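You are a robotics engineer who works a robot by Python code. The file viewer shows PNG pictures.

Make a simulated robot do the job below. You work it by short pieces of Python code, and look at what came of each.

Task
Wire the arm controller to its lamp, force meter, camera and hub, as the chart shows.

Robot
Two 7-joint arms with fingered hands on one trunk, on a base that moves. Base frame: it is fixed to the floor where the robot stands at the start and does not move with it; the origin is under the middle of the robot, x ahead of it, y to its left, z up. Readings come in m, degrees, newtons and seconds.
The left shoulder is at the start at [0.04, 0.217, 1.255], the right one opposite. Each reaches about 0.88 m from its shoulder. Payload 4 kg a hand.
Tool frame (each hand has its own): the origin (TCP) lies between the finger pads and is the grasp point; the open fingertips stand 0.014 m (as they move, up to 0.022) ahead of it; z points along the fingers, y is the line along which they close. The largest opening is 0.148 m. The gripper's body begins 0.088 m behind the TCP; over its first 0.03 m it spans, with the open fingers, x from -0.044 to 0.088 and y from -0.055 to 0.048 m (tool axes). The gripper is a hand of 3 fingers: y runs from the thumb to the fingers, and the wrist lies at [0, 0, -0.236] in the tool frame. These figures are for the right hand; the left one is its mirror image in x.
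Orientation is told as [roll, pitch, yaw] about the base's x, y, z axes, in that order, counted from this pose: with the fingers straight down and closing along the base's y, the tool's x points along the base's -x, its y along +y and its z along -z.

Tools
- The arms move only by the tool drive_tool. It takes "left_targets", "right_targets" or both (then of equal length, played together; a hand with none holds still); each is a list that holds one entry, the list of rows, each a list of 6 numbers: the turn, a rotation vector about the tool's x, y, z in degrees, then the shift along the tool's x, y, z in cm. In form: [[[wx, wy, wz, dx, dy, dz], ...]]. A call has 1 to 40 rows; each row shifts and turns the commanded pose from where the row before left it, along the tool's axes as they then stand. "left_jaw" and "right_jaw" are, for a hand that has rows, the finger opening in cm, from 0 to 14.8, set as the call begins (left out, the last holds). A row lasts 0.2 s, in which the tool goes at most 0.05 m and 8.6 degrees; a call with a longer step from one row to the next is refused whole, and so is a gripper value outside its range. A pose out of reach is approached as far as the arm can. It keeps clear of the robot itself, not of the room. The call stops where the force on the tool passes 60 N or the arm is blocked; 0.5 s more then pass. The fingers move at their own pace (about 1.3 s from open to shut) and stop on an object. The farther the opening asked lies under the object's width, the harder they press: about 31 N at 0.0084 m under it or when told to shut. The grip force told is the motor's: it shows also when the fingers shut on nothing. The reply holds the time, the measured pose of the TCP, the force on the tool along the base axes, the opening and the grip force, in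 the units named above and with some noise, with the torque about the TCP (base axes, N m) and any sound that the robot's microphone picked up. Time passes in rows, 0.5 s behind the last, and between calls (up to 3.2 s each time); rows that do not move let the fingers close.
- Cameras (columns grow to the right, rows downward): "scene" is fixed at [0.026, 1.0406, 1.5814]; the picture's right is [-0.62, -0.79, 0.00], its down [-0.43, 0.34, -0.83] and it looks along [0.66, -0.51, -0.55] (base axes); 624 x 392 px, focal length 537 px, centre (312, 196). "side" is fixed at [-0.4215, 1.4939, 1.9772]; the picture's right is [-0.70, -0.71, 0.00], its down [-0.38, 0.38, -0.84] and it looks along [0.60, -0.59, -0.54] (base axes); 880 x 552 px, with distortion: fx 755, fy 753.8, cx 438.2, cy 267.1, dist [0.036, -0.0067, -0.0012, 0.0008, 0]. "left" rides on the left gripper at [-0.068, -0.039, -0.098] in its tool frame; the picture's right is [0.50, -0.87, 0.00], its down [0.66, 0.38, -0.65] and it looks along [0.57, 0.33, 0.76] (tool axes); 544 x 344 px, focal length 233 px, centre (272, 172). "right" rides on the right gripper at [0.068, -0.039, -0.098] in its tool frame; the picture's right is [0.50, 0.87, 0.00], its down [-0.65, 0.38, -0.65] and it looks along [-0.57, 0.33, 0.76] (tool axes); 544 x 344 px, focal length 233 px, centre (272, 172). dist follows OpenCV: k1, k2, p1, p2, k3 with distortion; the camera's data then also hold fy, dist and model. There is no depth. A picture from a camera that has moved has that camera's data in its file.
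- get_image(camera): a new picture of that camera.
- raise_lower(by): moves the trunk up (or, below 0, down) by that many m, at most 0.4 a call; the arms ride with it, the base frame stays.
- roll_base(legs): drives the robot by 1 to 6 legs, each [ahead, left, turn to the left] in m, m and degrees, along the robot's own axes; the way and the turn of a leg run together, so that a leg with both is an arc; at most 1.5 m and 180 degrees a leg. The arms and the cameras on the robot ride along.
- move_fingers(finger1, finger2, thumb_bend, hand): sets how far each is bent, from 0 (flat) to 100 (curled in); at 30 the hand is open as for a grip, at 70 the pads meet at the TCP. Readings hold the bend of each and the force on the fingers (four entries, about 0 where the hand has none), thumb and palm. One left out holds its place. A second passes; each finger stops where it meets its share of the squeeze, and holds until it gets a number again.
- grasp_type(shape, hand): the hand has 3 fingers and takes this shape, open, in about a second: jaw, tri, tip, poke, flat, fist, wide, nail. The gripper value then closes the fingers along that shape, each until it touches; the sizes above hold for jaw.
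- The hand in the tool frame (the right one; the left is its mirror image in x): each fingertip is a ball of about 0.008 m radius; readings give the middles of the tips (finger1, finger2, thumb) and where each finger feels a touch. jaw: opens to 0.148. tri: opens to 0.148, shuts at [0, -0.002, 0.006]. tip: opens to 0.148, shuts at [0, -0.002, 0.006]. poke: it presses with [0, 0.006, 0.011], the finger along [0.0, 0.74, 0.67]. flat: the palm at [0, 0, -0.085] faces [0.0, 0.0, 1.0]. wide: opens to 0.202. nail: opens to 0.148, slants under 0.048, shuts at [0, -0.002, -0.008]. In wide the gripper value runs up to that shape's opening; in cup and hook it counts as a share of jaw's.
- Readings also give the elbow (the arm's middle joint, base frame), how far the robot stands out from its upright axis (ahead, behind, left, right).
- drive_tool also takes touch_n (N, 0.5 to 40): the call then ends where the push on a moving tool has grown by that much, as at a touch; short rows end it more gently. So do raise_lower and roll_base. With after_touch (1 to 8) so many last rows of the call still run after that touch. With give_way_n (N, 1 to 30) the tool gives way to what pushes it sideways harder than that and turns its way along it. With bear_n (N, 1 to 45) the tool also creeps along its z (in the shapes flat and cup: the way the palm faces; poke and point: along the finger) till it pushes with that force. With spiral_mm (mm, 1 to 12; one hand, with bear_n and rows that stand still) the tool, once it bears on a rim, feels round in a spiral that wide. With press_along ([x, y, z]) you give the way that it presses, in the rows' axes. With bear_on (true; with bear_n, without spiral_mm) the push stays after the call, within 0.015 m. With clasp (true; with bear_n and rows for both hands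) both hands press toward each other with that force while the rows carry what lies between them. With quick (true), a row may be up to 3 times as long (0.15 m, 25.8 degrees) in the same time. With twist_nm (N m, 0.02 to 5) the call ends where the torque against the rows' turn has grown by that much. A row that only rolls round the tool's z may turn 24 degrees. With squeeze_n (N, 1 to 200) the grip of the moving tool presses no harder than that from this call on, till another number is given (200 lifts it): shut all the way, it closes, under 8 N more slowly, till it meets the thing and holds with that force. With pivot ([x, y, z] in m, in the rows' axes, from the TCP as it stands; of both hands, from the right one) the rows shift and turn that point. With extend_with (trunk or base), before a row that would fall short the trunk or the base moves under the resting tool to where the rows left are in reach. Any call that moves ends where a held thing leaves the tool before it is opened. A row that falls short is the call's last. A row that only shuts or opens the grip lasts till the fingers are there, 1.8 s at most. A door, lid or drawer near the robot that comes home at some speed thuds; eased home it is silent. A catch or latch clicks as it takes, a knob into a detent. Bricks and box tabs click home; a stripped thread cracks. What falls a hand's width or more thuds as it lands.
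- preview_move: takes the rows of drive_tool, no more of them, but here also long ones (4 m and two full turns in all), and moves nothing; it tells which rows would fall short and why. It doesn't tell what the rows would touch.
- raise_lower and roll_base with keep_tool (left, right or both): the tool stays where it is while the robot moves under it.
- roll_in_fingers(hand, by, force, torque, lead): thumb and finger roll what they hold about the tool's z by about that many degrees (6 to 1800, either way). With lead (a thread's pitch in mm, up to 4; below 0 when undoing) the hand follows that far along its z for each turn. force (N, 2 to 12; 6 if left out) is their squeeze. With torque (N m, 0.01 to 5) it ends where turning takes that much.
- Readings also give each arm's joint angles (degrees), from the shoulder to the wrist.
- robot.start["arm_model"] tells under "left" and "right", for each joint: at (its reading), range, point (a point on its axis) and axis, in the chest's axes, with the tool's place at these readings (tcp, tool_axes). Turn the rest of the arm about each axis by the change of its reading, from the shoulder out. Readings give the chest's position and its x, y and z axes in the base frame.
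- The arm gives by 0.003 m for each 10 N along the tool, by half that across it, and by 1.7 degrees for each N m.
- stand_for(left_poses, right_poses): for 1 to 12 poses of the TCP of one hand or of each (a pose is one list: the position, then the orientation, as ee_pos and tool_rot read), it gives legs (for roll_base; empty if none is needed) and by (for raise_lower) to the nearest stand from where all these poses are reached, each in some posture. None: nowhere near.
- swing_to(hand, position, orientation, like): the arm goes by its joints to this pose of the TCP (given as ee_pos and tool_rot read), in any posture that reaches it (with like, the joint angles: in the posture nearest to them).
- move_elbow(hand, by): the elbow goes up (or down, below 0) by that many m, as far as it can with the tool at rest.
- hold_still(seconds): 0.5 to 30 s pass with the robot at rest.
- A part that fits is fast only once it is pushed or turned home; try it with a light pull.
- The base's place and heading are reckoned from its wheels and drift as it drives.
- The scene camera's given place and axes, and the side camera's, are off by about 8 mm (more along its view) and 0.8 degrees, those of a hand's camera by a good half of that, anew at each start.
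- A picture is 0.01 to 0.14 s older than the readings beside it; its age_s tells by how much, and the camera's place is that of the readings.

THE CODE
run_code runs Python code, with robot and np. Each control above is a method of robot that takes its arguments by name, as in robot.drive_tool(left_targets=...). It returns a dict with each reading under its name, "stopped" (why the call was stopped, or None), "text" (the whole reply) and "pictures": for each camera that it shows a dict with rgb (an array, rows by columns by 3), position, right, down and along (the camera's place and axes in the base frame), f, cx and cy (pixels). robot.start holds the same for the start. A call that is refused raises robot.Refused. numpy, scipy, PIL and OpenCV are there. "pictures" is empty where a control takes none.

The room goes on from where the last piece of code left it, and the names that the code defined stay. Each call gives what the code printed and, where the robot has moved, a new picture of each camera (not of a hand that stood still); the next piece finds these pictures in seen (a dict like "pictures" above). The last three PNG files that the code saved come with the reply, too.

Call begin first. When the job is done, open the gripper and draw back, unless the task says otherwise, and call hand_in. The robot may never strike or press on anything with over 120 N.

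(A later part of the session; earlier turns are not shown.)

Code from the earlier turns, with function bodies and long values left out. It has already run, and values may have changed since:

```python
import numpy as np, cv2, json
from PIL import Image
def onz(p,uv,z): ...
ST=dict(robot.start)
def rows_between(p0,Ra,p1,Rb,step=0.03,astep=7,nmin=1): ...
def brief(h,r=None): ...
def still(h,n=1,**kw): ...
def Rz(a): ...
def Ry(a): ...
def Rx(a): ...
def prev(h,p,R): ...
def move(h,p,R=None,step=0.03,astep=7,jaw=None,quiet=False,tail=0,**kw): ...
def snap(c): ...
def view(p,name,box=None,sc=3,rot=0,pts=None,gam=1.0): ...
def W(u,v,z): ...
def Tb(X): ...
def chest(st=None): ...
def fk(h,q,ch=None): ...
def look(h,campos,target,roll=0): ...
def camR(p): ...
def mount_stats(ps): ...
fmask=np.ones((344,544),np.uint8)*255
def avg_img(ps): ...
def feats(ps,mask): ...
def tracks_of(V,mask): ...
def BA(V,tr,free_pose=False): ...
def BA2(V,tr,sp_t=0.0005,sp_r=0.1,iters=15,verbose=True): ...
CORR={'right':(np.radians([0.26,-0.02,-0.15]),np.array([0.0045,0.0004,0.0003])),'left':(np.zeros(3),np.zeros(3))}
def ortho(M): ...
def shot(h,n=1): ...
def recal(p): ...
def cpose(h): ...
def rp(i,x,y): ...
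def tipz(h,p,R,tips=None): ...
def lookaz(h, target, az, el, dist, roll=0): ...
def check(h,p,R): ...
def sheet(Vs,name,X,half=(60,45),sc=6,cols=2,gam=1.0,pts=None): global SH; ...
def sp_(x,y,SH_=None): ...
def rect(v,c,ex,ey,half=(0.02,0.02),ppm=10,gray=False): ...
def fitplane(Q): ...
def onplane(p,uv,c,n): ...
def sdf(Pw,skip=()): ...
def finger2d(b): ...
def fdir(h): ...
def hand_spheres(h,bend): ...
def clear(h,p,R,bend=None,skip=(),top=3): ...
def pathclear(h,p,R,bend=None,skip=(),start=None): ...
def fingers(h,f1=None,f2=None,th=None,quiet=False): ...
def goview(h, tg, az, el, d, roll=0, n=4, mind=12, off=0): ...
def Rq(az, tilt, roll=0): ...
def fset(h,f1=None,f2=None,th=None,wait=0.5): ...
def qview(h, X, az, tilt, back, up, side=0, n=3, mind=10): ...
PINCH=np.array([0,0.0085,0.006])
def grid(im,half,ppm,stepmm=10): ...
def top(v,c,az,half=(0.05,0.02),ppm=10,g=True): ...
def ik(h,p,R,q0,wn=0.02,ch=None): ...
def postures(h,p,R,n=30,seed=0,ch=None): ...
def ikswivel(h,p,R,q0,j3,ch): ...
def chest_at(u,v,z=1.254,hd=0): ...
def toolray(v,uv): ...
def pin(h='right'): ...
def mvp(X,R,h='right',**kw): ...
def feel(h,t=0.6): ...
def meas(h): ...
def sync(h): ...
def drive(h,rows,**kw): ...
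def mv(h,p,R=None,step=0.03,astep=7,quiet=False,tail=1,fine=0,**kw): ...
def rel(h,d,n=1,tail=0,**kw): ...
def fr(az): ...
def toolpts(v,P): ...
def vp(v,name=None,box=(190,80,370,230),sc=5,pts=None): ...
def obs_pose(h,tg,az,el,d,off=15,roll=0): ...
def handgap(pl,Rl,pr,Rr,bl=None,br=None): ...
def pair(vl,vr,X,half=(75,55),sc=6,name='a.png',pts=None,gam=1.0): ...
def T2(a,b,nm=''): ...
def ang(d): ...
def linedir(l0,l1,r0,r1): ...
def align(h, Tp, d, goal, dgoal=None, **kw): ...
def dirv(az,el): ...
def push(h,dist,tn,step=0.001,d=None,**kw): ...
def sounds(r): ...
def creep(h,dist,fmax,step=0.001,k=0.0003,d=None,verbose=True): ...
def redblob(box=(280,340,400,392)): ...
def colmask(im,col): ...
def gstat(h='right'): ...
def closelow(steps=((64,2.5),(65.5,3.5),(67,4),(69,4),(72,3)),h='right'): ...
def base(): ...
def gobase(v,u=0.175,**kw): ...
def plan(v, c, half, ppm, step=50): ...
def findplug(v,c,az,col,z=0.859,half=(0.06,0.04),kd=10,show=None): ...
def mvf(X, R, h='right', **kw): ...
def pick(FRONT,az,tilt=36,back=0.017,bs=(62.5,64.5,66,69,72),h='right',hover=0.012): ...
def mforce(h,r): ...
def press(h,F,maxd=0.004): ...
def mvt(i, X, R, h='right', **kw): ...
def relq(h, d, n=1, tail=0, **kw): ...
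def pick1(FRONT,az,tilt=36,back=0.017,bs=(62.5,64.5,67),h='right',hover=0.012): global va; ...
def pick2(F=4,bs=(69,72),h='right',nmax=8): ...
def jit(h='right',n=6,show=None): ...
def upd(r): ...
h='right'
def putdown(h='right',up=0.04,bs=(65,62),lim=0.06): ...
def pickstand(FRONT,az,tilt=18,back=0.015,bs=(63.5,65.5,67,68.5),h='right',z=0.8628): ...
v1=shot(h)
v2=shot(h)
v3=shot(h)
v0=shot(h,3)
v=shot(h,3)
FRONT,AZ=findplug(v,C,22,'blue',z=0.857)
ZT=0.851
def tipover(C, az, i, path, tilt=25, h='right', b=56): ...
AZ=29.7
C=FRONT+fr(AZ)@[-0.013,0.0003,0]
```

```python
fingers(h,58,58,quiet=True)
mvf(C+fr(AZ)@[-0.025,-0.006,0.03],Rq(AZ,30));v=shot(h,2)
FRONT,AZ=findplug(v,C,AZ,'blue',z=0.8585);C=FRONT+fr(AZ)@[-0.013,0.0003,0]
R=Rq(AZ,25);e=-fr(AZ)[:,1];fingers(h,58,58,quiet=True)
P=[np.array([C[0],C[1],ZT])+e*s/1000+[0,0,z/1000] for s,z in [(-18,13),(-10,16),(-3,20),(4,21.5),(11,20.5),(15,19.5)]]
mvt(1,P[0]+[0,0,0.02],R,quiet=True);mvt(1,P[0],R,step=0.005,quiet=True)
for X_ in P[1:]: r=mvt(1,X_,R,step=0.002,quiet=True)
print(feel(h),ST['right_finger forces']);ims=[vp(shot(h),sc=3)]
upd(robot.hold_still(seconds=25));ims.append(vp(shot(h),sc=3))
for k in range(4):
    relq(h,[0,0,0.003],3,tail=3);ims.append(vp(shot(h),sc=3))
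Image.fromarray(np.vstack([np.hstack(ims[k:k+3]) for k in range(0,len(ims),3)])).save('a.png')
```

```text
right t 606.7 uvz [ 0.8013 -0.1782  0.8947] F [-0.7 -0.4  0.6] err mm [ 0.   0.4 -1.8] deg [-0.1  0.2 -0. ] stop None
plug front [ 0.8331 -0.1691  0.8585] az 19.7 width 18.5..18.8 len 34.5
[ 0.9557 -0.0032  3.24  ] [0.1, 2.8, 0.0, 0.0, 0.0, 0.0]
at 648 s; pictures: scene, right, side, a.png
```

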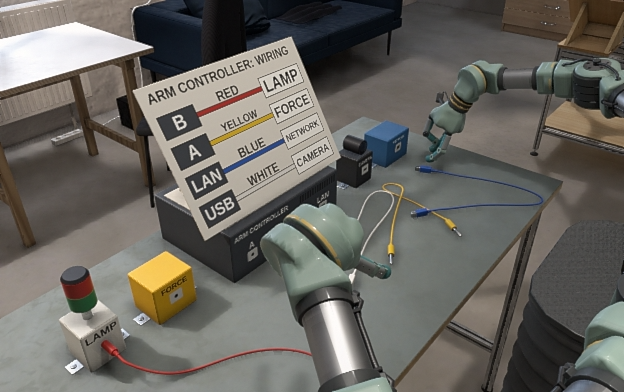

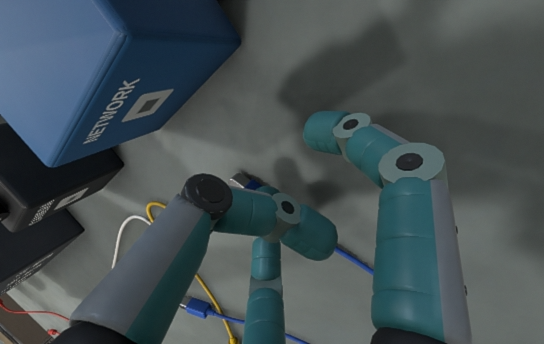

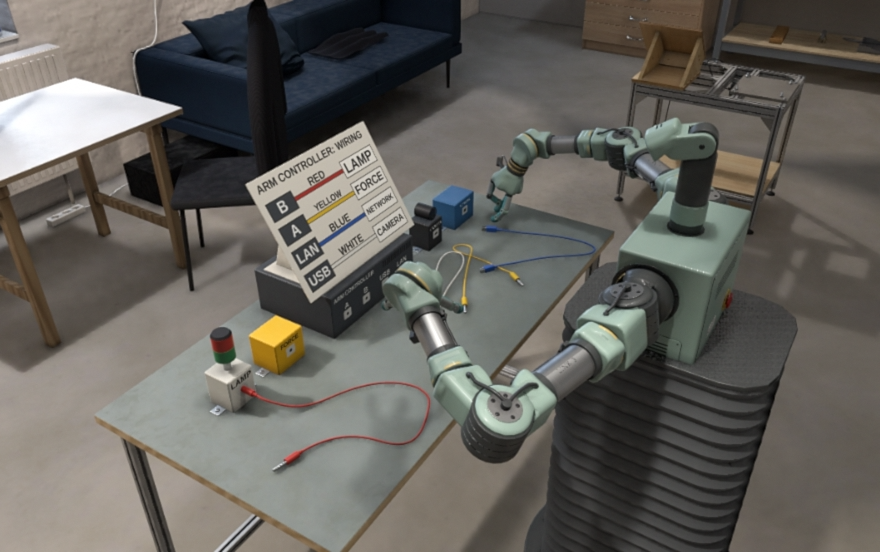

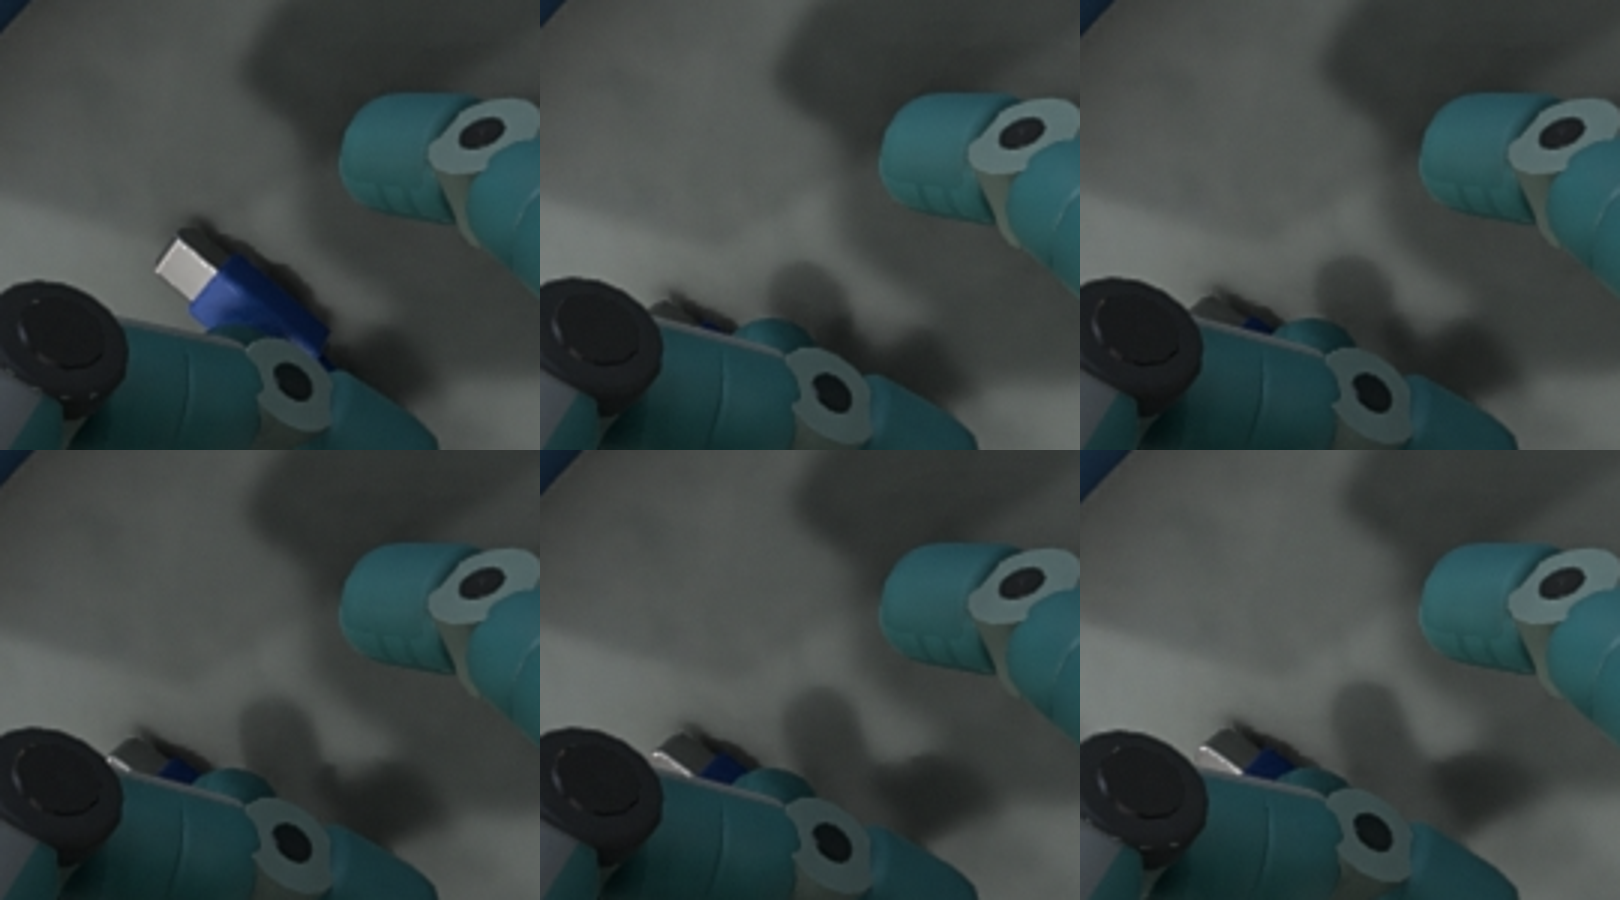

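```python
relq(h,[0,0,0.03],2)
def ho(X,az,tr=36,tl=36,rr=-45,dback=0.020,dfront=0.006):
    # X: front middle of the plug's body, heading az. Right pinches dback behind it, left (from the nose side) dfront behind it.
    d=fr(az)[:,0];Rr=Rq(az,tr,rr);Rl=Rq(az-180,tl,-(rr+90*(1 if rr<0 else -1)))
    return (X-d*dfront-Rl@PINCH,Rl),(X-d*dback-Rr@PINCH,Rr)
ch=chest_at(0.175,0.0,1.164)
for rr in(-45,45,-60,-30):
  for az in(90,70):
    (pl,Rl),(pr,Rr)=ho(W(0.68,0.0,0.91),az,rr=rr,tl=30)
    print(rr,az,'gap',handgap(pl,Rl,pr,Rr,[66,66,100],[64,64,100]),'closing lines',round(float(Rl[:,0]@Rr[:,0]),2),clear('left',pl,Rl,[66,66,100],top=1),clear('right',pr,Rr,[64,64,100],top=1))
    for hh,p_,R_ in(('left',pl,Rl),('right',pr,Rr)):
        o=[]
        for j3 in(-80,-105,-125):
            q,e,m=ikswivel(hh,p_,R_,[95,40,j3,90,-80,55,60 if hh=='left' else -60],j3,ch);o.append(str(q.round().astype(int).tolist()) if e<0.01 else '-')
        print('   ',hh,*o)
```

```text
-45 90 gap 9 closing lines -0.0 [('table/f1', 38.4)] [('table/f2', 34.8)]
    left [78, 5, -80, 34, -103, 131, -92] [84, 4, -105, 34, -74, 122, -93] [89, 2, -125, 34, -53, 118, -96]
    right [63, 40, -80, 127, -168, 65, -28] [82, 39, -105, 127, -174, 55, -2] [97, 33, -125, 127, -185, 50, 23]
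-45 70 gap 9 closing lines -0.0 [('cam/wrist', 32.7)] [('table/f2', 34.8)]
    left - - -
    right [59, 29, -80, 133, -197, 101, -22] [80, 28, -105, 133, -193, 93, 4] [97, 21, -125, 133, -192, 87, 28]
45 90 gap 9 closing lines 0.0 [('table/f2', 38.4)] [('table/f1', 34.8)]
    left [63, 32, -80, 128, -176, 80, -29] [84, 31, -105, 128, -177, 69, -3] [99, 25, -125, 128, -183, 62, 21]
    right [76, 13, -80, 44, -93, 122, -84] [84, 12, -105, 44, -66, 112, -87] [90, 10, -125, 44, -46, 108, -93]
45 70 gap 9 closing lines 0.0 [('table/f2', 38.4)] [('table/f1', 34.8)]
    left [66, 39, -80, 120, -145, 54, -50] [85, 38, -105, 120, -151, 38, -24] [100, 33, -125, 120, 25, -29, -157]
    right [73, 28, -80, 72, -76, 87, -47] [86, 27, -105, 72, -50, 75, -54] [95, 23, -125, 72, -28, 70, -66]
-60 90 gap 9 closing lines -0.0 [('table/f1', 44.7)] [('table/f2', 24.7)]
    left [78, 15, -80, 61, -95, 106, -71] [89, 15, -105, 61, -68, 92, -74] [98, 11, -125, 61, -45, 84, -81]
    right [54, 40, -80, 130, -191, 63, -27] [74, 39, -105, 130, -201, 63, -3] [89, 33, -125, 130, -211, 66, 17]
-60 70 gap 9 closing lines -0.0 [('table/f1', 44.7)] [('table/f2', 24.7)]
    left [80, 4, -80, 41, -113, 132, -109] [88, 3, -105, 41, -82, 119, -107] [94, 1, -125, 41, -60, 112, -110]
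    right [49, 27, -80, 133, -220, 104, -34] [71, 26, -105, 133, -219, 107, -11] [88, 19, -125, 133, -217, 109, 9]
-30 90 gap 9 closing lines -0.0 [('chart/wrist', 3.7)] [('table/f2', 42.2)]
    left - - -
    right [70, 39, -80, 121, -144, 64, -31] [89, 38, -105, 121, -143, 46, -10] [103, 32, -125, 121, -152, 33, 15]
-30 70 gap 9 closing lines -0.0 [('cam/wrist', -23.0)] [('table/f2', 42.2)]
    left - - -
    right [67, 32, -80, 128, -171, 89, -11] [88, 31, -105, 128, -168, 74, 14] [103, 25, -125, 128, -170, 62, 37]
at 649 s; pictures: scene, right, side
```

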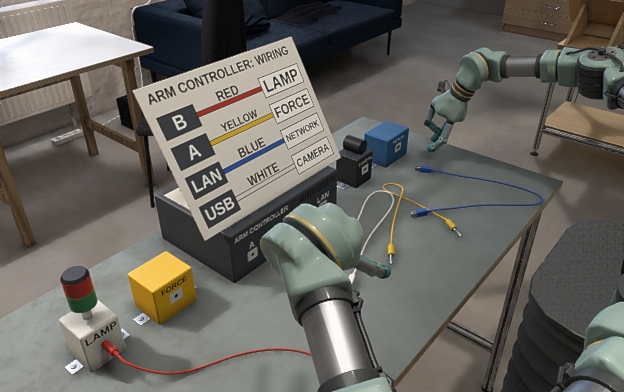

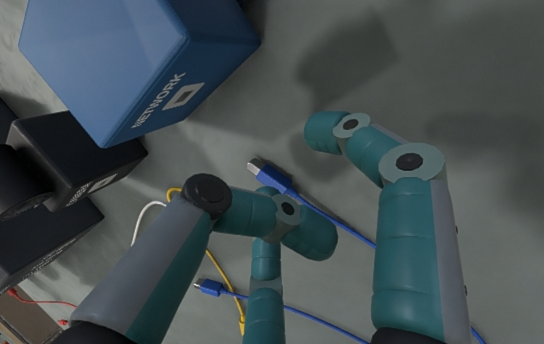

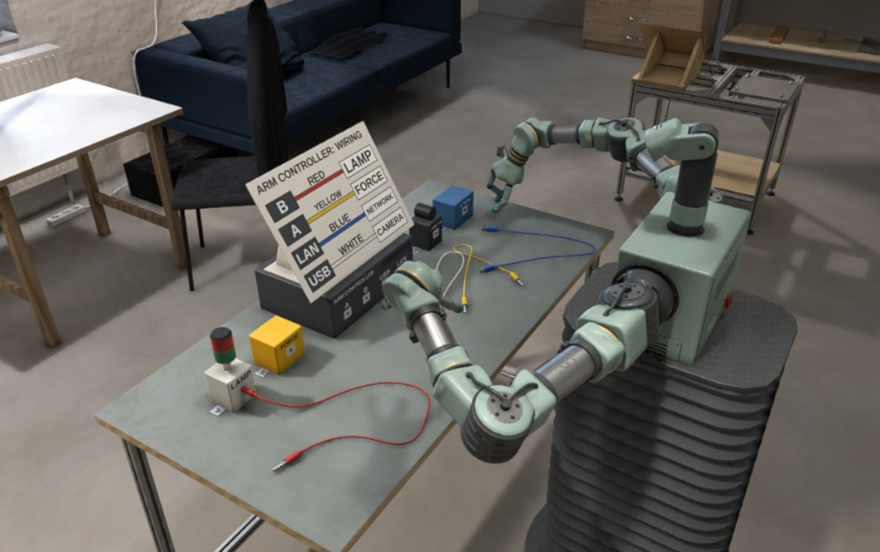

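```python
def locate(C,az,col,tilt=18,z=0.859,show=None,b=60):
    fingers('right',b,b,quiet=True)
    mvf(np.array([C[0],C[1],0.859])+fr(az)@[-0.028,-0.005,0.034],Rq(az,tilt),quiet=True)
    return findplug(shot('right',2),C,az,col,z=z,show=show)
def place(X,az,tilt=18,h='right'):
    relq(h,[0,0,0.025],3)
    mvp(np.array([X[0],X[1],0.895]),Rq(az,tilt),h,step=0.015,astep=4,quiet=True);gstat(h)
    mvp(np.array([X[0],X[1],0.872]),Rq(az,tilt),h,step=0.01,quiet=True)
    putdown(h,lim=0.018,up=0.035)
v=shot('right');C=onz(v,(279,180),0.859);print(Tb(C))
FRONT,AZ=locate(C,25,'blue')
if pickstand(FRONT,AZ): place(W(0.775,-0.13,0),62)
FRONT,AZ=locate(W(0.722,0.028,0.859),60,'blue',show='a.png')
```

```text
[ 0.8177 -0.1694  0.859 ]
plug front [ 0.8328 -0.1584  0.859 ] az 23.7 width 18.8..19.2 len 34.8
[ 0.8188 -0.1644  0.8617]  ff [0.0, 0.0] tips [[17.3, 10.1, 5.6], [-18.5, 10.0, 6.0]] 
65.5  ff [0.0, 0.1] tips [[15.1, 8.2, 5.2], [-14.6, 9.2, 5.8]] 
67  ff [3.5, 3.5] tips [[11.9, 6.4, 5.8], [-11.6, 7.4, 5.5]] contact dz mm [-1.1 -0.6]
lifted  ff [3.9, 3.8] tips [[10.6, 6.0, 6.5], [-12.8, 6.3, 6.7]] contact dz mm [1.  0.1]
  ff [3.9, 3.9] tips [[10.6, 6.0, 6.5], [-12.8, 6.3, 6.7]] contact dz mm [-0.2  0.9]
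down [ 0.7742 -0.1301  0.862 ] stopped in row 20 (right hand): the force on the tool changed by as much as was asked; the commanded pose now lies on the row's line, as far along as the tool got  ff [4.4, 4.0] tips [[10.6, 6.0, 6.5], [-12.0, 6.1, 6.2]] contact dz mm [0.2 0.5]
plug front [0.7311 0.0376 0.859 ] az 59.3 width 18.0..18.2 len 34.0
at 677 s; pictures: scene, right, side, pick.png, a.png
```

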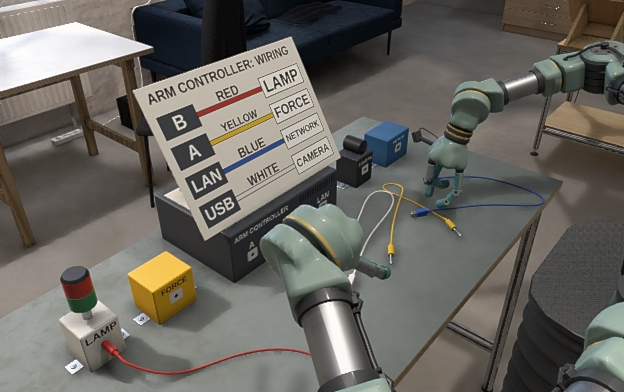

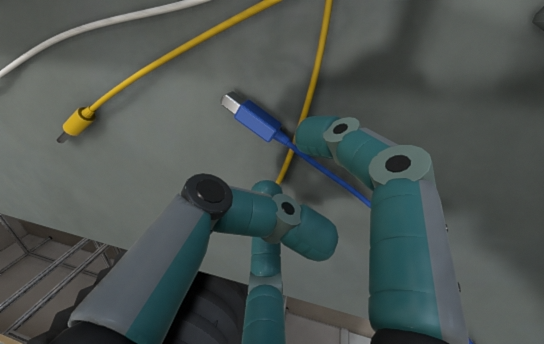

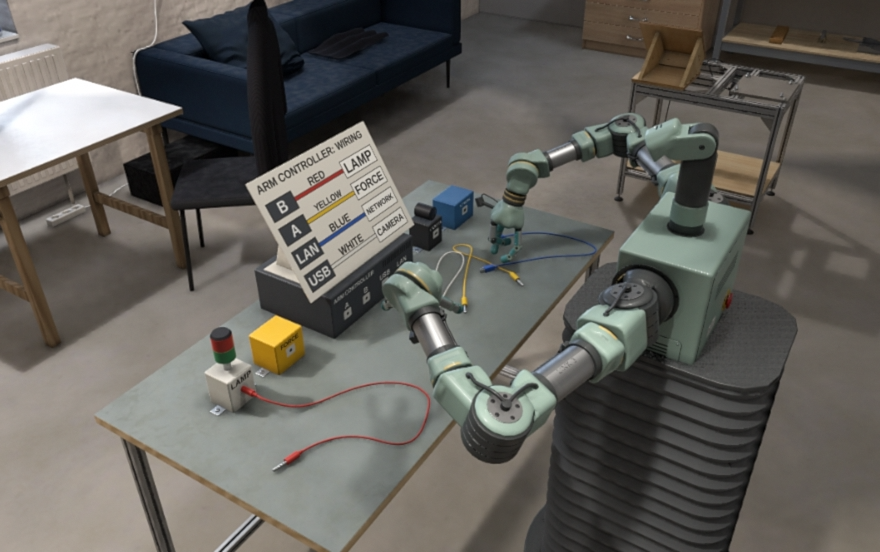

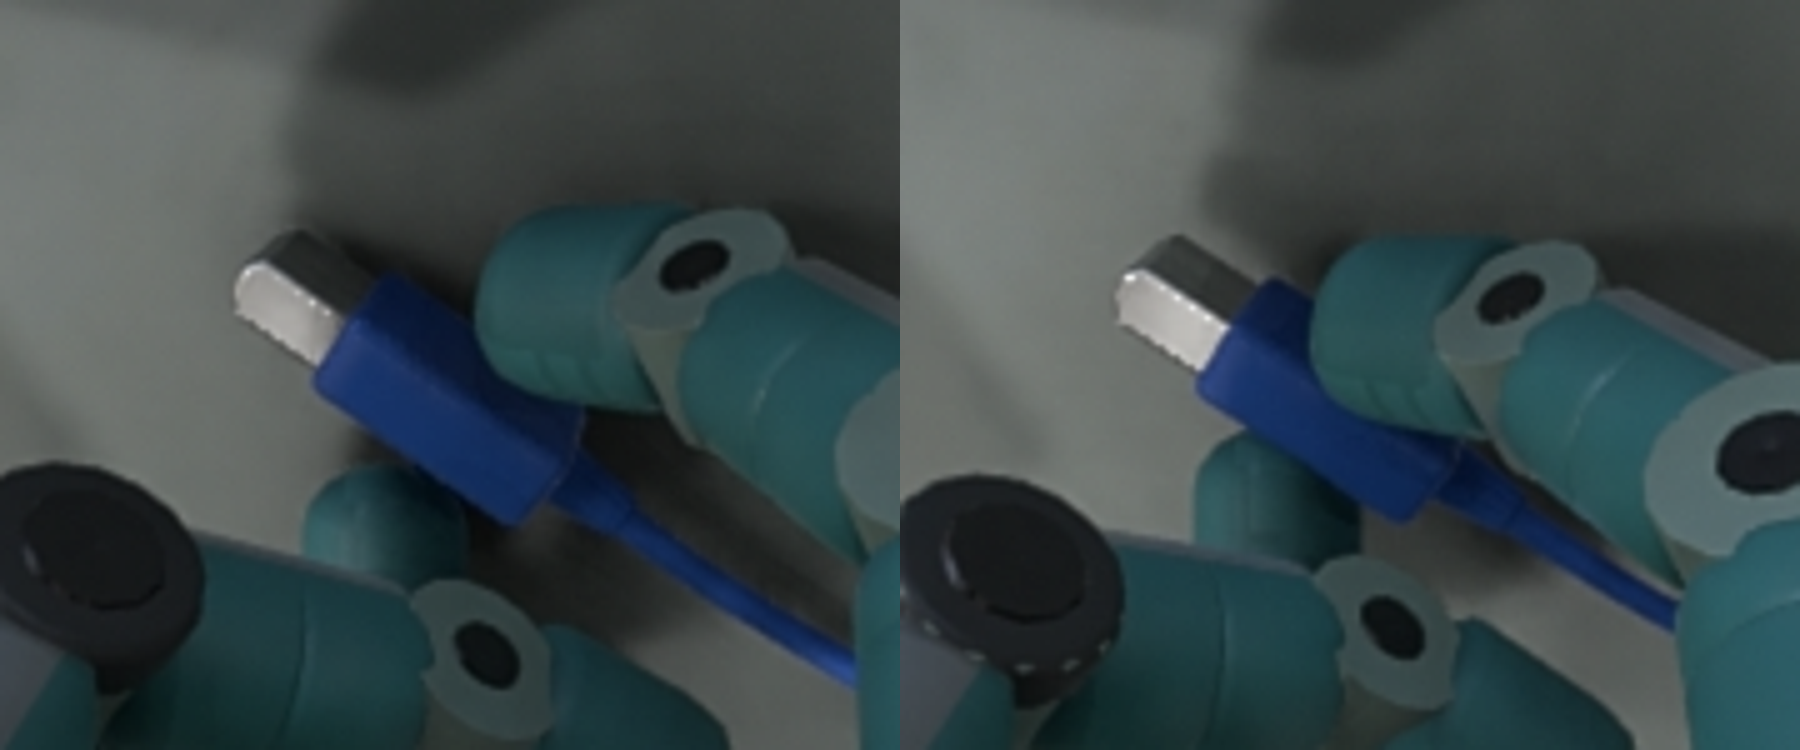

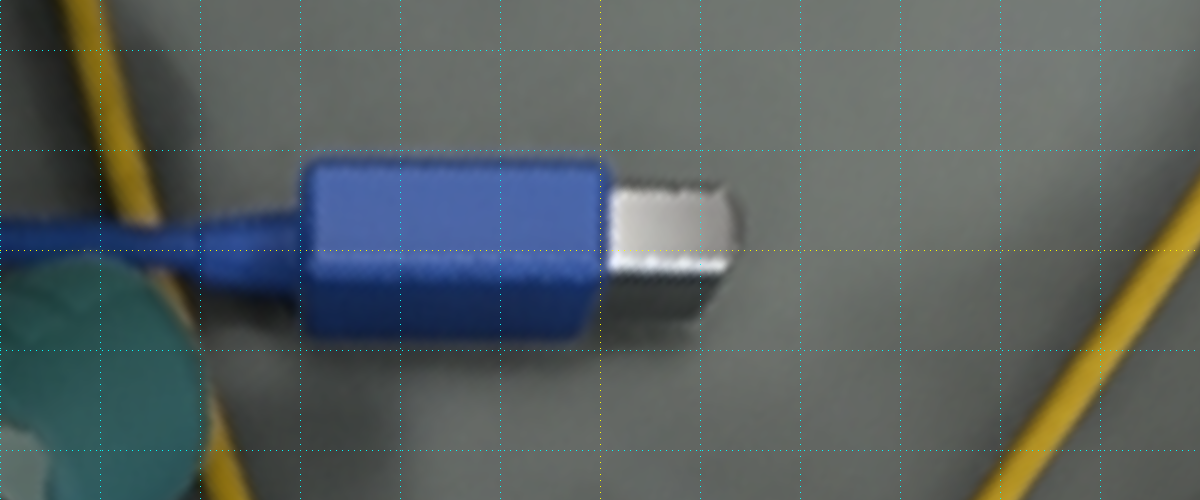

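```python
if pickstand(FRONT,AZ): place(W(0.715,-0.07,0),55)
mvf(W(0.60,-0.12,1.0),Rq(60,25))
v=shot('right',2)
Image.fromarray(plan(v,W(0.70,-0.05,0.855),(0.3,0.2),2.5)).save('a.png')
```

```text
[0.7242 0.0248 0.8625]  ff [0.1, 0.1] tips [[18.4, 11.3, 6.6], [-18.4, 10.9, 5.8]] 
65.5  ff [0.1, 0.0] tips [[14.6, 9.1, 6.4], [-14.1, 8.6, 5.9]] 
67  ff [4.0, 4.0] tips [[11.8, 6.4, 5.4], [-12.4, 7.0, 5.7]] contact dz mm [-0.6 -0. ]
lifted  ff [4.1, 4.1] tips [[11.8, 6.4, 5.4], [-12.4, 7.0, 5.7]] contact dz mm [-0.9  0.8]
  ff [4.0, 4.0] tips [[11.8, 6.4, 5.4], [-12.4, 7.0, 5.7]] contact dz mm [-0.4  1.7]
down [ 0.7151 -0.0699  0.8603] stopped in row 20 (right hand): the force on the tool changed by as much as was asked; the commanded pose now lies on the row's line, as far along as the tool got  ff [4.2, 4.5] tips [[11.8, 6.4, 5.4], [-12.9, 6.3, 4.5]] contact dz mm [ 0.2 -0.4]
right t 701.4 uvz [ 0.6038 -0.1159  1.0096] F [-0.2 -0.4 -0.1] err mm [ 1.2 -0.3  0.6] deg [-0.3  0.1 -0.2] stop None
at 701 s; pictures: scene, right, side, pick.png, a.png
```

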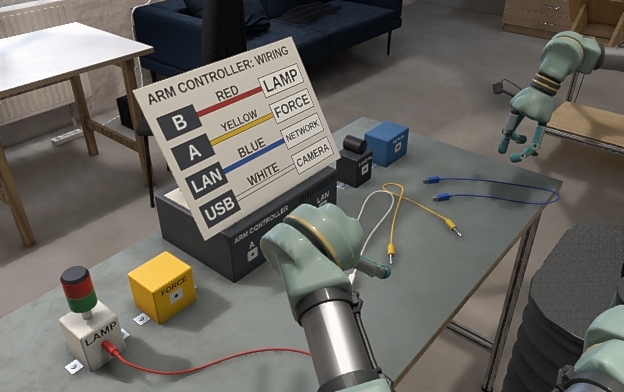

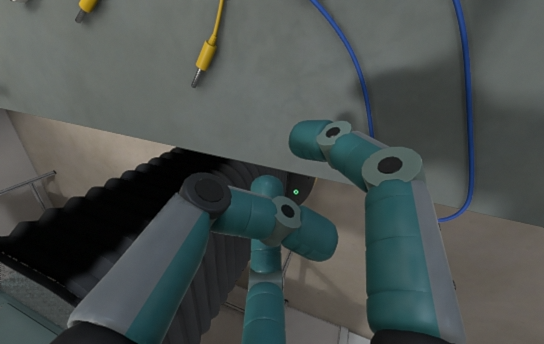

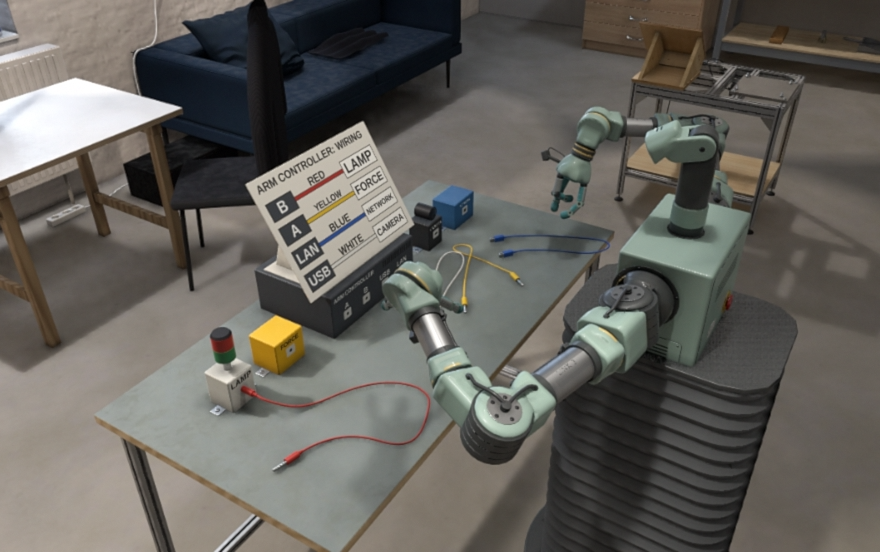

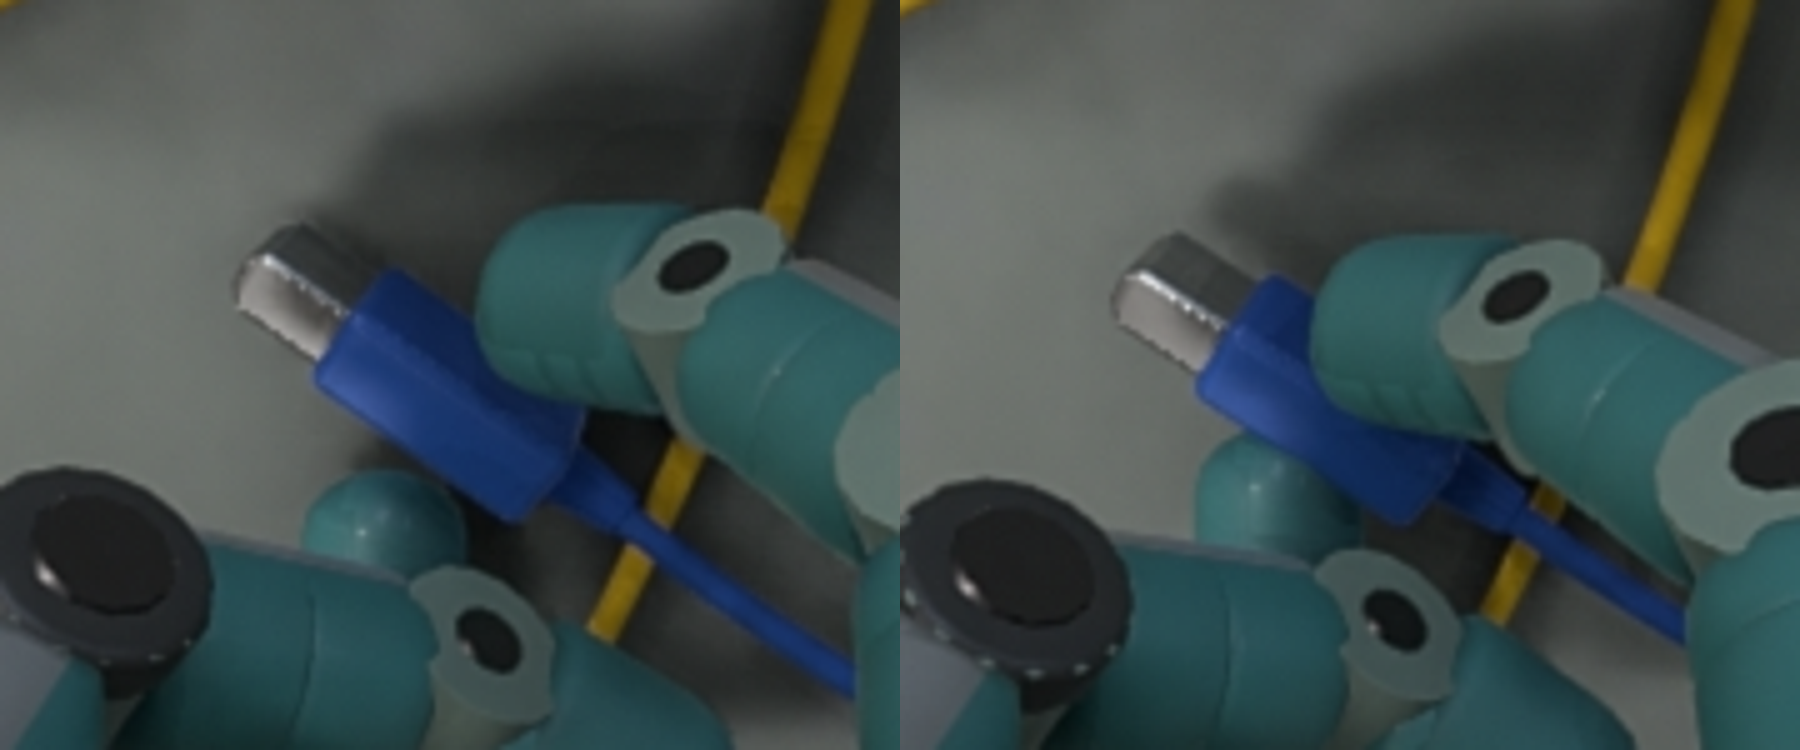

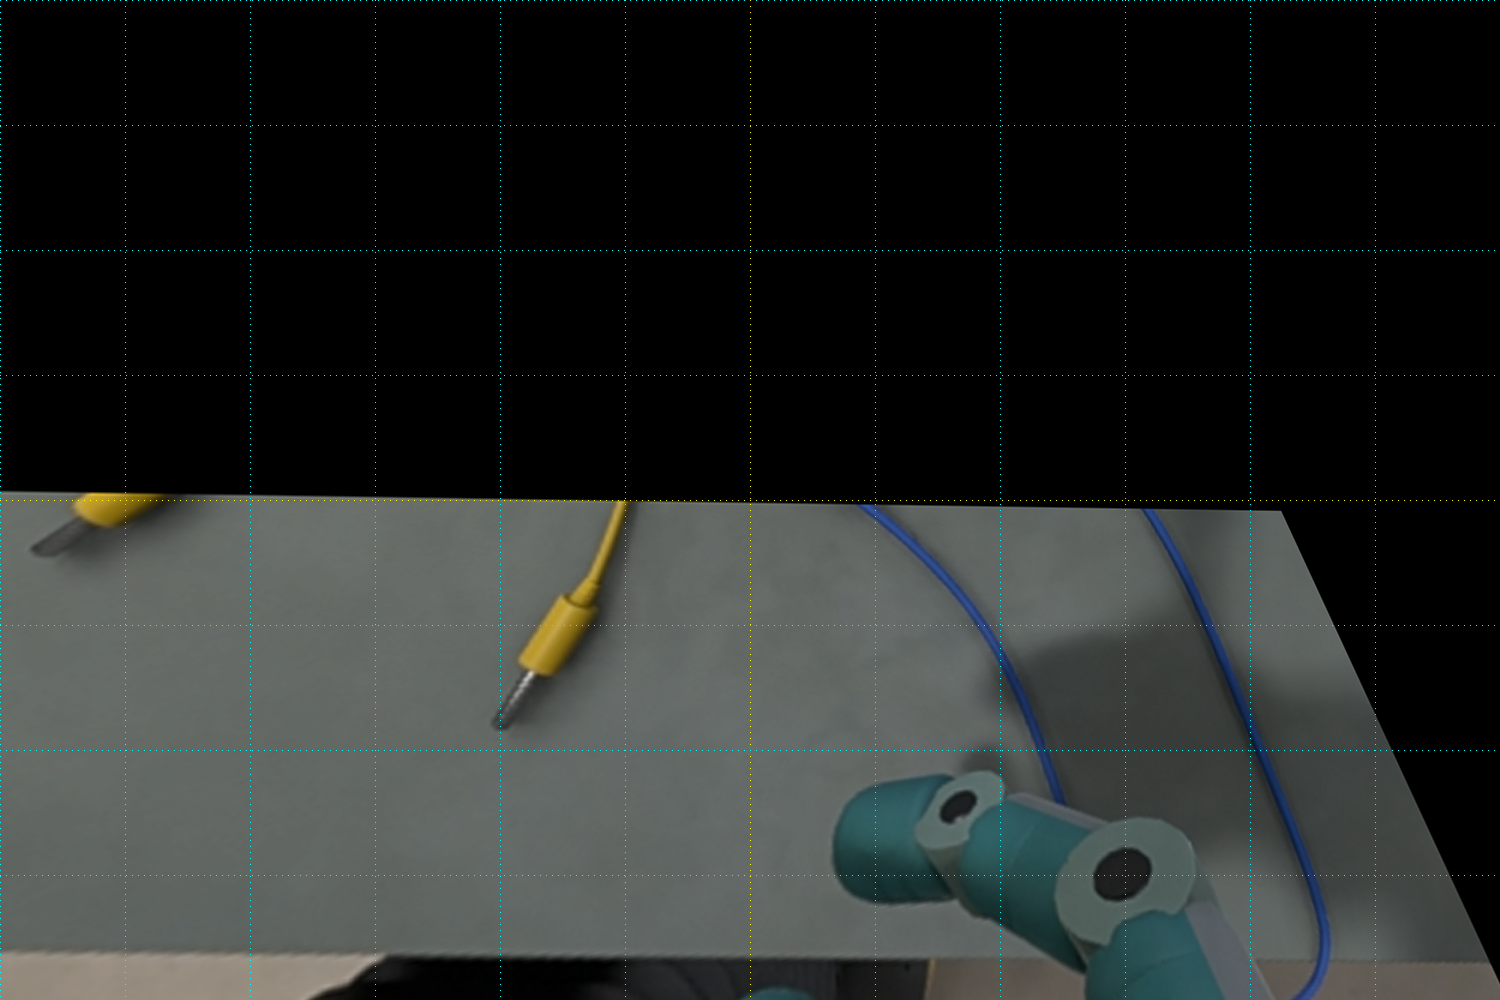

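```python
fset('left',30,30,30,wait=2)
VL=[]
for c,t,ro in [((0.62,0.44,1.10),(0.89,0.32,0.93),0),((0.63,0.31,1.08),(0.89,0.31,0.93),0),((0.65,0.42,1.04),(0.89,0.31,0.92),-30),((0.66,0.38,1.02),(0.89,0.31,0.95),0),((0.65,0.42,1.04),(0.89,0.31,0.92),30),((0.68,0.54,1.06),(0.89,0.33,0.92),0),((0.68,0.44,1.13),(0.89,0.33,0.90),10)]:
    p,R=look('left',W(*c),W(*t),ro);t_=check('left',p,R);c_=pathclear('left',p,R)
    if not t_.startswith('every') or c_[1]<25: print(c,t_[:120],c_);continue
    mv('left',p,R,quiet=True,tail=2);VL.append(shot('left',3))
VLr=[[v['raw']] for v in VL]
trl=tracks_of(VLr,fmask[:,::-1].copy());gL,pv,XL=BA2(VLr,trl,0.0006,0.1)
Q=Tb(XL);print(fitplane(Q[(Q[:,2]>0.87)&(Q[:,2]<0.955)&(abs(Q[:,0]-0.893)<0.012)&(Q[:,1]>0.16)&(Q[:,1]<0.48)]))
```

```text
left bend [30.0, 30.0, 31.0] ff [0.0, 0.0, 0.0, 0.0, 0.0, 0.1] gf 0.0 tips [[-70.4, 40.4, 6.2], [69.9, 40.7, 6.4], [0.0, -81.7, 6.3]] F [-0.   0.  -0.1]
med 0.12183554741755995 rot [0.4484 0.1046 0.0999] +- [0.1067 0.111  0.155 ] t [-5.1675  0.2639 -3.1553] +- [0.7281 0.7556 2.3534] f 0.0001289438856107175
[[ 0.0743 -0.0107  0.0925  0.048  -0.7409 -0.0979]
 [-0.0294  0.0063  0.0772  0.5758 -0.0662 -0.1845]
 [-0.0459 -0.0742 -0.0128 -0.6232  0.2921 -0.3101]
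 [ 0.0527 -0.0139 -0.0212 -0.2603  0.0819  0.4074]
 [ 0.0252  0.0274  0.0038 -0.4469 -0.2225 -0.4787]
 [-0.0696  0.0341 -0.035   0.4024  0.0707  0.211 ]
 [ 0.0064  0.0341 -0.1014  0.2298  0.5886  0.4074]]
(array([0.8927, 0.347 , 0.9336]), array([ 1.    , -0.0045, -0.0017]), np.float64(0.0004279028320204555), np.int64(167))
at 719 s; pictures: scene, left, side
```

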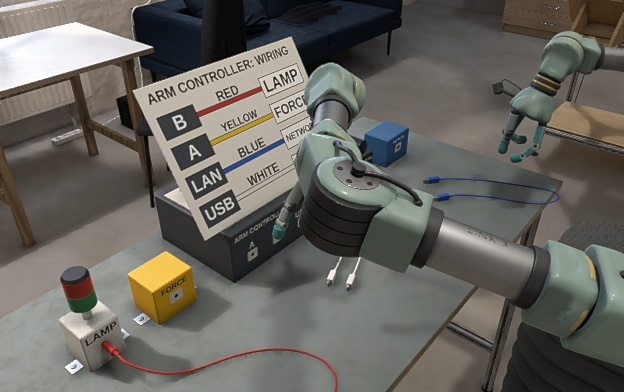

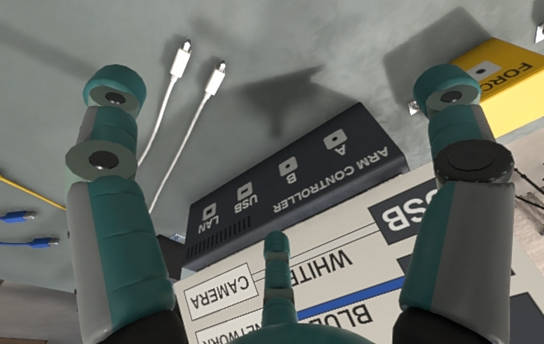

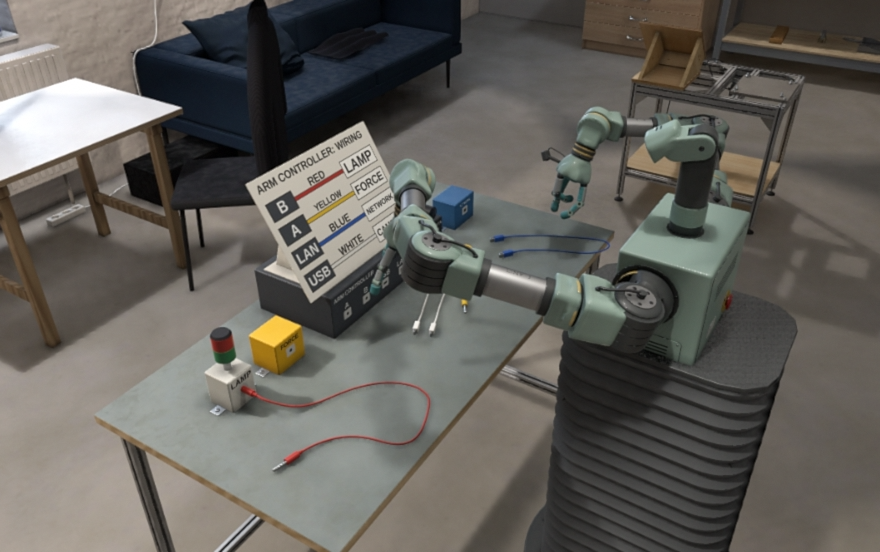

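```python
CORR['left']=(np.radians([0.45,0.05,0.08]),np.array([-0.0046,0.0003,-0.002]))
print(CORR)
print(ST['text'] if 'text' in ST else ST.keys())
from PIL import Image
for c in ['scene','side']:
    r=robot.get_image(camera=c)
    p=r['pictures'][c]
    im=Image.fromarray(p['rgb']); im=im.resize((im.width*2,im.height*2),Image.LANCZOS); im.save(f'{c}_now.png')
```

```text
up (p, box, sc, name)
ray (p, u, v)
proj (p, X)
tri (obs)
onz (p, uv, z)
sc (x, y)
sd (x, y)
rpy2R (r)
R2rpy (R)
upd (r)
pose (h, st=None)
rows_between (p0, Ra, p1, Rb, step=0.03, astep=7, nmin=1)
brief (h, r=None)
still (h, n=1, **kw)
Rz (a)
Ry (a)
Rx (a)
prev (h, p, R)
move (h, p, R=None, step=0.03, astep=7, jaw=None, quiet=False, tail=0, **kw)
snap (c)
view (p, name, box=None, sc=3, rot=0, pts=None, gam=1.0)
W (u, v, z)
Tb (X)
chest (st=None)
fk (h, q, ch=None)
look (h, campos, target, roll=0)
camR (p)
mount_stats (ps)
avg_img (ps)
feats (ps, mask)
tracks_of (V, mask)
BA (V, tr, free_pose=False)
BA2 (V, tr, sp_t=0.0005, sp_r=0.1, iters=15, verbose=True)
ortho (M)
shot (h, n=1)
recal (p)
cpose (h)
mv (h, p, R=None, step=0.03, astep=7, quiet=False, tail=1, fine=0, **kw)
rp (i, x, y)
tipz (h, p, R, tips=None)
lookaz (h, target, az, el, dist, roll=0)
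check (h, p, R)
goview (h, tg, az, el, d, roll=0, n=4, mind=12, off=0)
sheet (Vs, name, X, half=(60, 45), sc=6, cols=2, gam=1.0, pts=None)
sp_ (x, y, SH_=None)
rect (v, c, ex, ey, half=(0.02, 0.02), ppm=10, gray=False)
fitplane (Q)
onplane (p, uv, c, n)
sdf (Pw, skip=())
finger2d (b)
fdir (h)
hand_spheres (h, bend)
clear (h, p, R, bend=None, skip=(), top=3)
pathclear (h, p, R, bend=None, skip=(), start=None)
fingers (h, f1=None, f2=None, th=None, quiet=False)
Rq (az, tilt, roll=0)
fset (h, f1=None, f2=None, th=None, wait=0.5)
qview (h, X, az, tilt, back, up, side=0, n=3, mind=10)
grid (im, half, ppm, stepmm=10)
top (v, c, az, half=(0.05, 0.02), ppm=10, g=True)
ik (h, p, R, q0, wn=0.02, ch=None)
postures (h, p, R, n=30, seed=0, ch=None)
ikswivel (h, p, R, q0, j3, ch)
chest_at (u, v, z=1.254, hd=0)
toolray (v, uv)
pin (h='right')
mvp (X, R, h='right', **kw)
rel (h, d, n=1, tail=0, **kw)
feel (h, t=0.6)
meas (h)
sync (h)
drive (h, rows, **kw)
fr (az)
toolpts (v, P)
vp (v, name=None, box=(190, 80, 370, 230), sc=5, pts=None)
obs_pose (h, tg, az, el, d, off=15, roll=0)
handgap (pl, Rl, pr, Rr, bl=None, br=None)
pair (vl, vr, X, half=(75, 55), sc=6, name='a.png', pts=None, gam=1.0)
T2 (a, b, nm='')
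ang (d)
linedir (l0, l1, r0, r1)
align (h, Tp, d, goal, dgoal=None, **kw)
dirv (az, el)
push (h, dist, tn, step=0.001, d=None, **kw)
sounds (r)
creep (h, dist, fmax, step=0.001, k=0.0003, d=None, verbose=True)
redblob (box=(280, 340, 400, 392))
pick (FRONT, az, tilt=36, back=0.017, bs=(62.5, 64.5, 66, 69, 72), h='right', hover=0.012)
colmask (im, col)
findplug (v, c, az, col, z=0.859, half=(0.06, 0.04), kd=10, show=None)
press (h, F, maxd=0.004)
gstat (h='right')
closelow (steps=((64, 2.5), (65.5, 3.5), (67, 4), (69, 4), (72, 3)), h='right')
putdown (h='right', up=0.04, bs=(65, 62), lim=0.06)
base ()
gobase (v, u=0.175, **kw)
plan (v, c, half, ppm, step=50)
mvf (X, R, h='right', **kw)
mforce (h, r)
mvt (i, X, R, h='right', **kw)
relq (h, d, n=1, tail=0, **kw)
pick2 (F=4, bs=(69, 72), h='right', nmax=8)
jit (h='right', n=6, show=None)
pickstand (FRONT, az, tilt=18, back=0.015, bs=(63.5, 65.5, 67, 68.5), h='right', z=0.8628)
tipover (C, az, i, path, tilt=25, h='right', b=56)
ho (X, az, tr=36, tl=36, rr=-45, dback=0.02, dfront=0.006)
locate (C, az, col, tilt=18, z=0.859, show=None, b=60)
place (X, az, tilt=18, h='right')
{'right': (array([ 0.0045,  0.    , -0.0026]), array([0.0036, 0.0004, 0.0003])), 'left': (array([0.0079, 0.0009, 0.0014]), array([-0.0046,  0.0003, -0.002 ]))}
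time: 718.5
left_ee_pos: [0.6397, 0.5649, 1.0429]
left_tool_rot: [-4.3, 7.4, -171.7]
left_ft_force: [0.1, 0.8, -0.3]
left_mean force: [-0.15, 0.03, 0.15]
left_wrist_torque: [-0.01, 0.01, -0.01]
left_opening: 0.1268
left_grasp_force: 0.2
left_shape: fingers
left_bend: [30.0, 30.0, 31.0]
left_finger forces: [0.0, 0.0, 0.1, 0.1, 0.0, 0.0]
left_fingertips: [[-0.0704, 0.0404, 0.0062], [0.0699, 0.0407, 0.0064], [0.0, -0.0817, 0.0063]]
left_joint angles: [106.1, 28.5, -95.9, 84.4, -121.2, 111.8, 104.3]
left_elbow: [0.382, 0.7089, 1.2549]
right_ee_pos: [0.6135, 0.0278, 1.0092]
right_tool_rot: [-24.7, -0.1, 163.3]
right_ft_force: [0.7, -0.1, 0.1]
right_mean force: [-0.27, 0.3, 0.18]
right_wrist_torque: [0.0, -0.01, -0.01]
right_opening: 0.0359
right_grasp_force: 0.1
right_shape: fingers
right_bend: [62.0, 62.0, 100.0]
right_finger forces: [0.0, 0.0, 0.1, 0.1, 0.0, 0.0]
right_fingertips: [[0.0191, 0.0121, 0.0064], [-0.0191, 0.0111, 0.0061], [-0.0007, 0.0281, -0.0376]]
right_joint angles: [117.1, 78.1, -109.7, 113.6, -96.2, 85.2, -51.7]
right_elbow: [0.3694, -0.2535, 1.2032]
left joints allow a turn about the tool's z of: [280.0, -90.0]
trunk travel left (down, up): [-0.334, 0.171]
robot x, y, heading: [0.1093, 0.2734, 12.9]
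stands out: [0.662, 0.276, 0.434, 0.64]
chest position: [0.116, 0.2724, 1.1627]
chest axes: [[0.9745, 0.2243, -0.0042], [-0.2243, 0.9745, 0.0013], [0.0044, -0.0004, 1.0]]
at 719 s; pictures: scene_now.png, side_now.png
```

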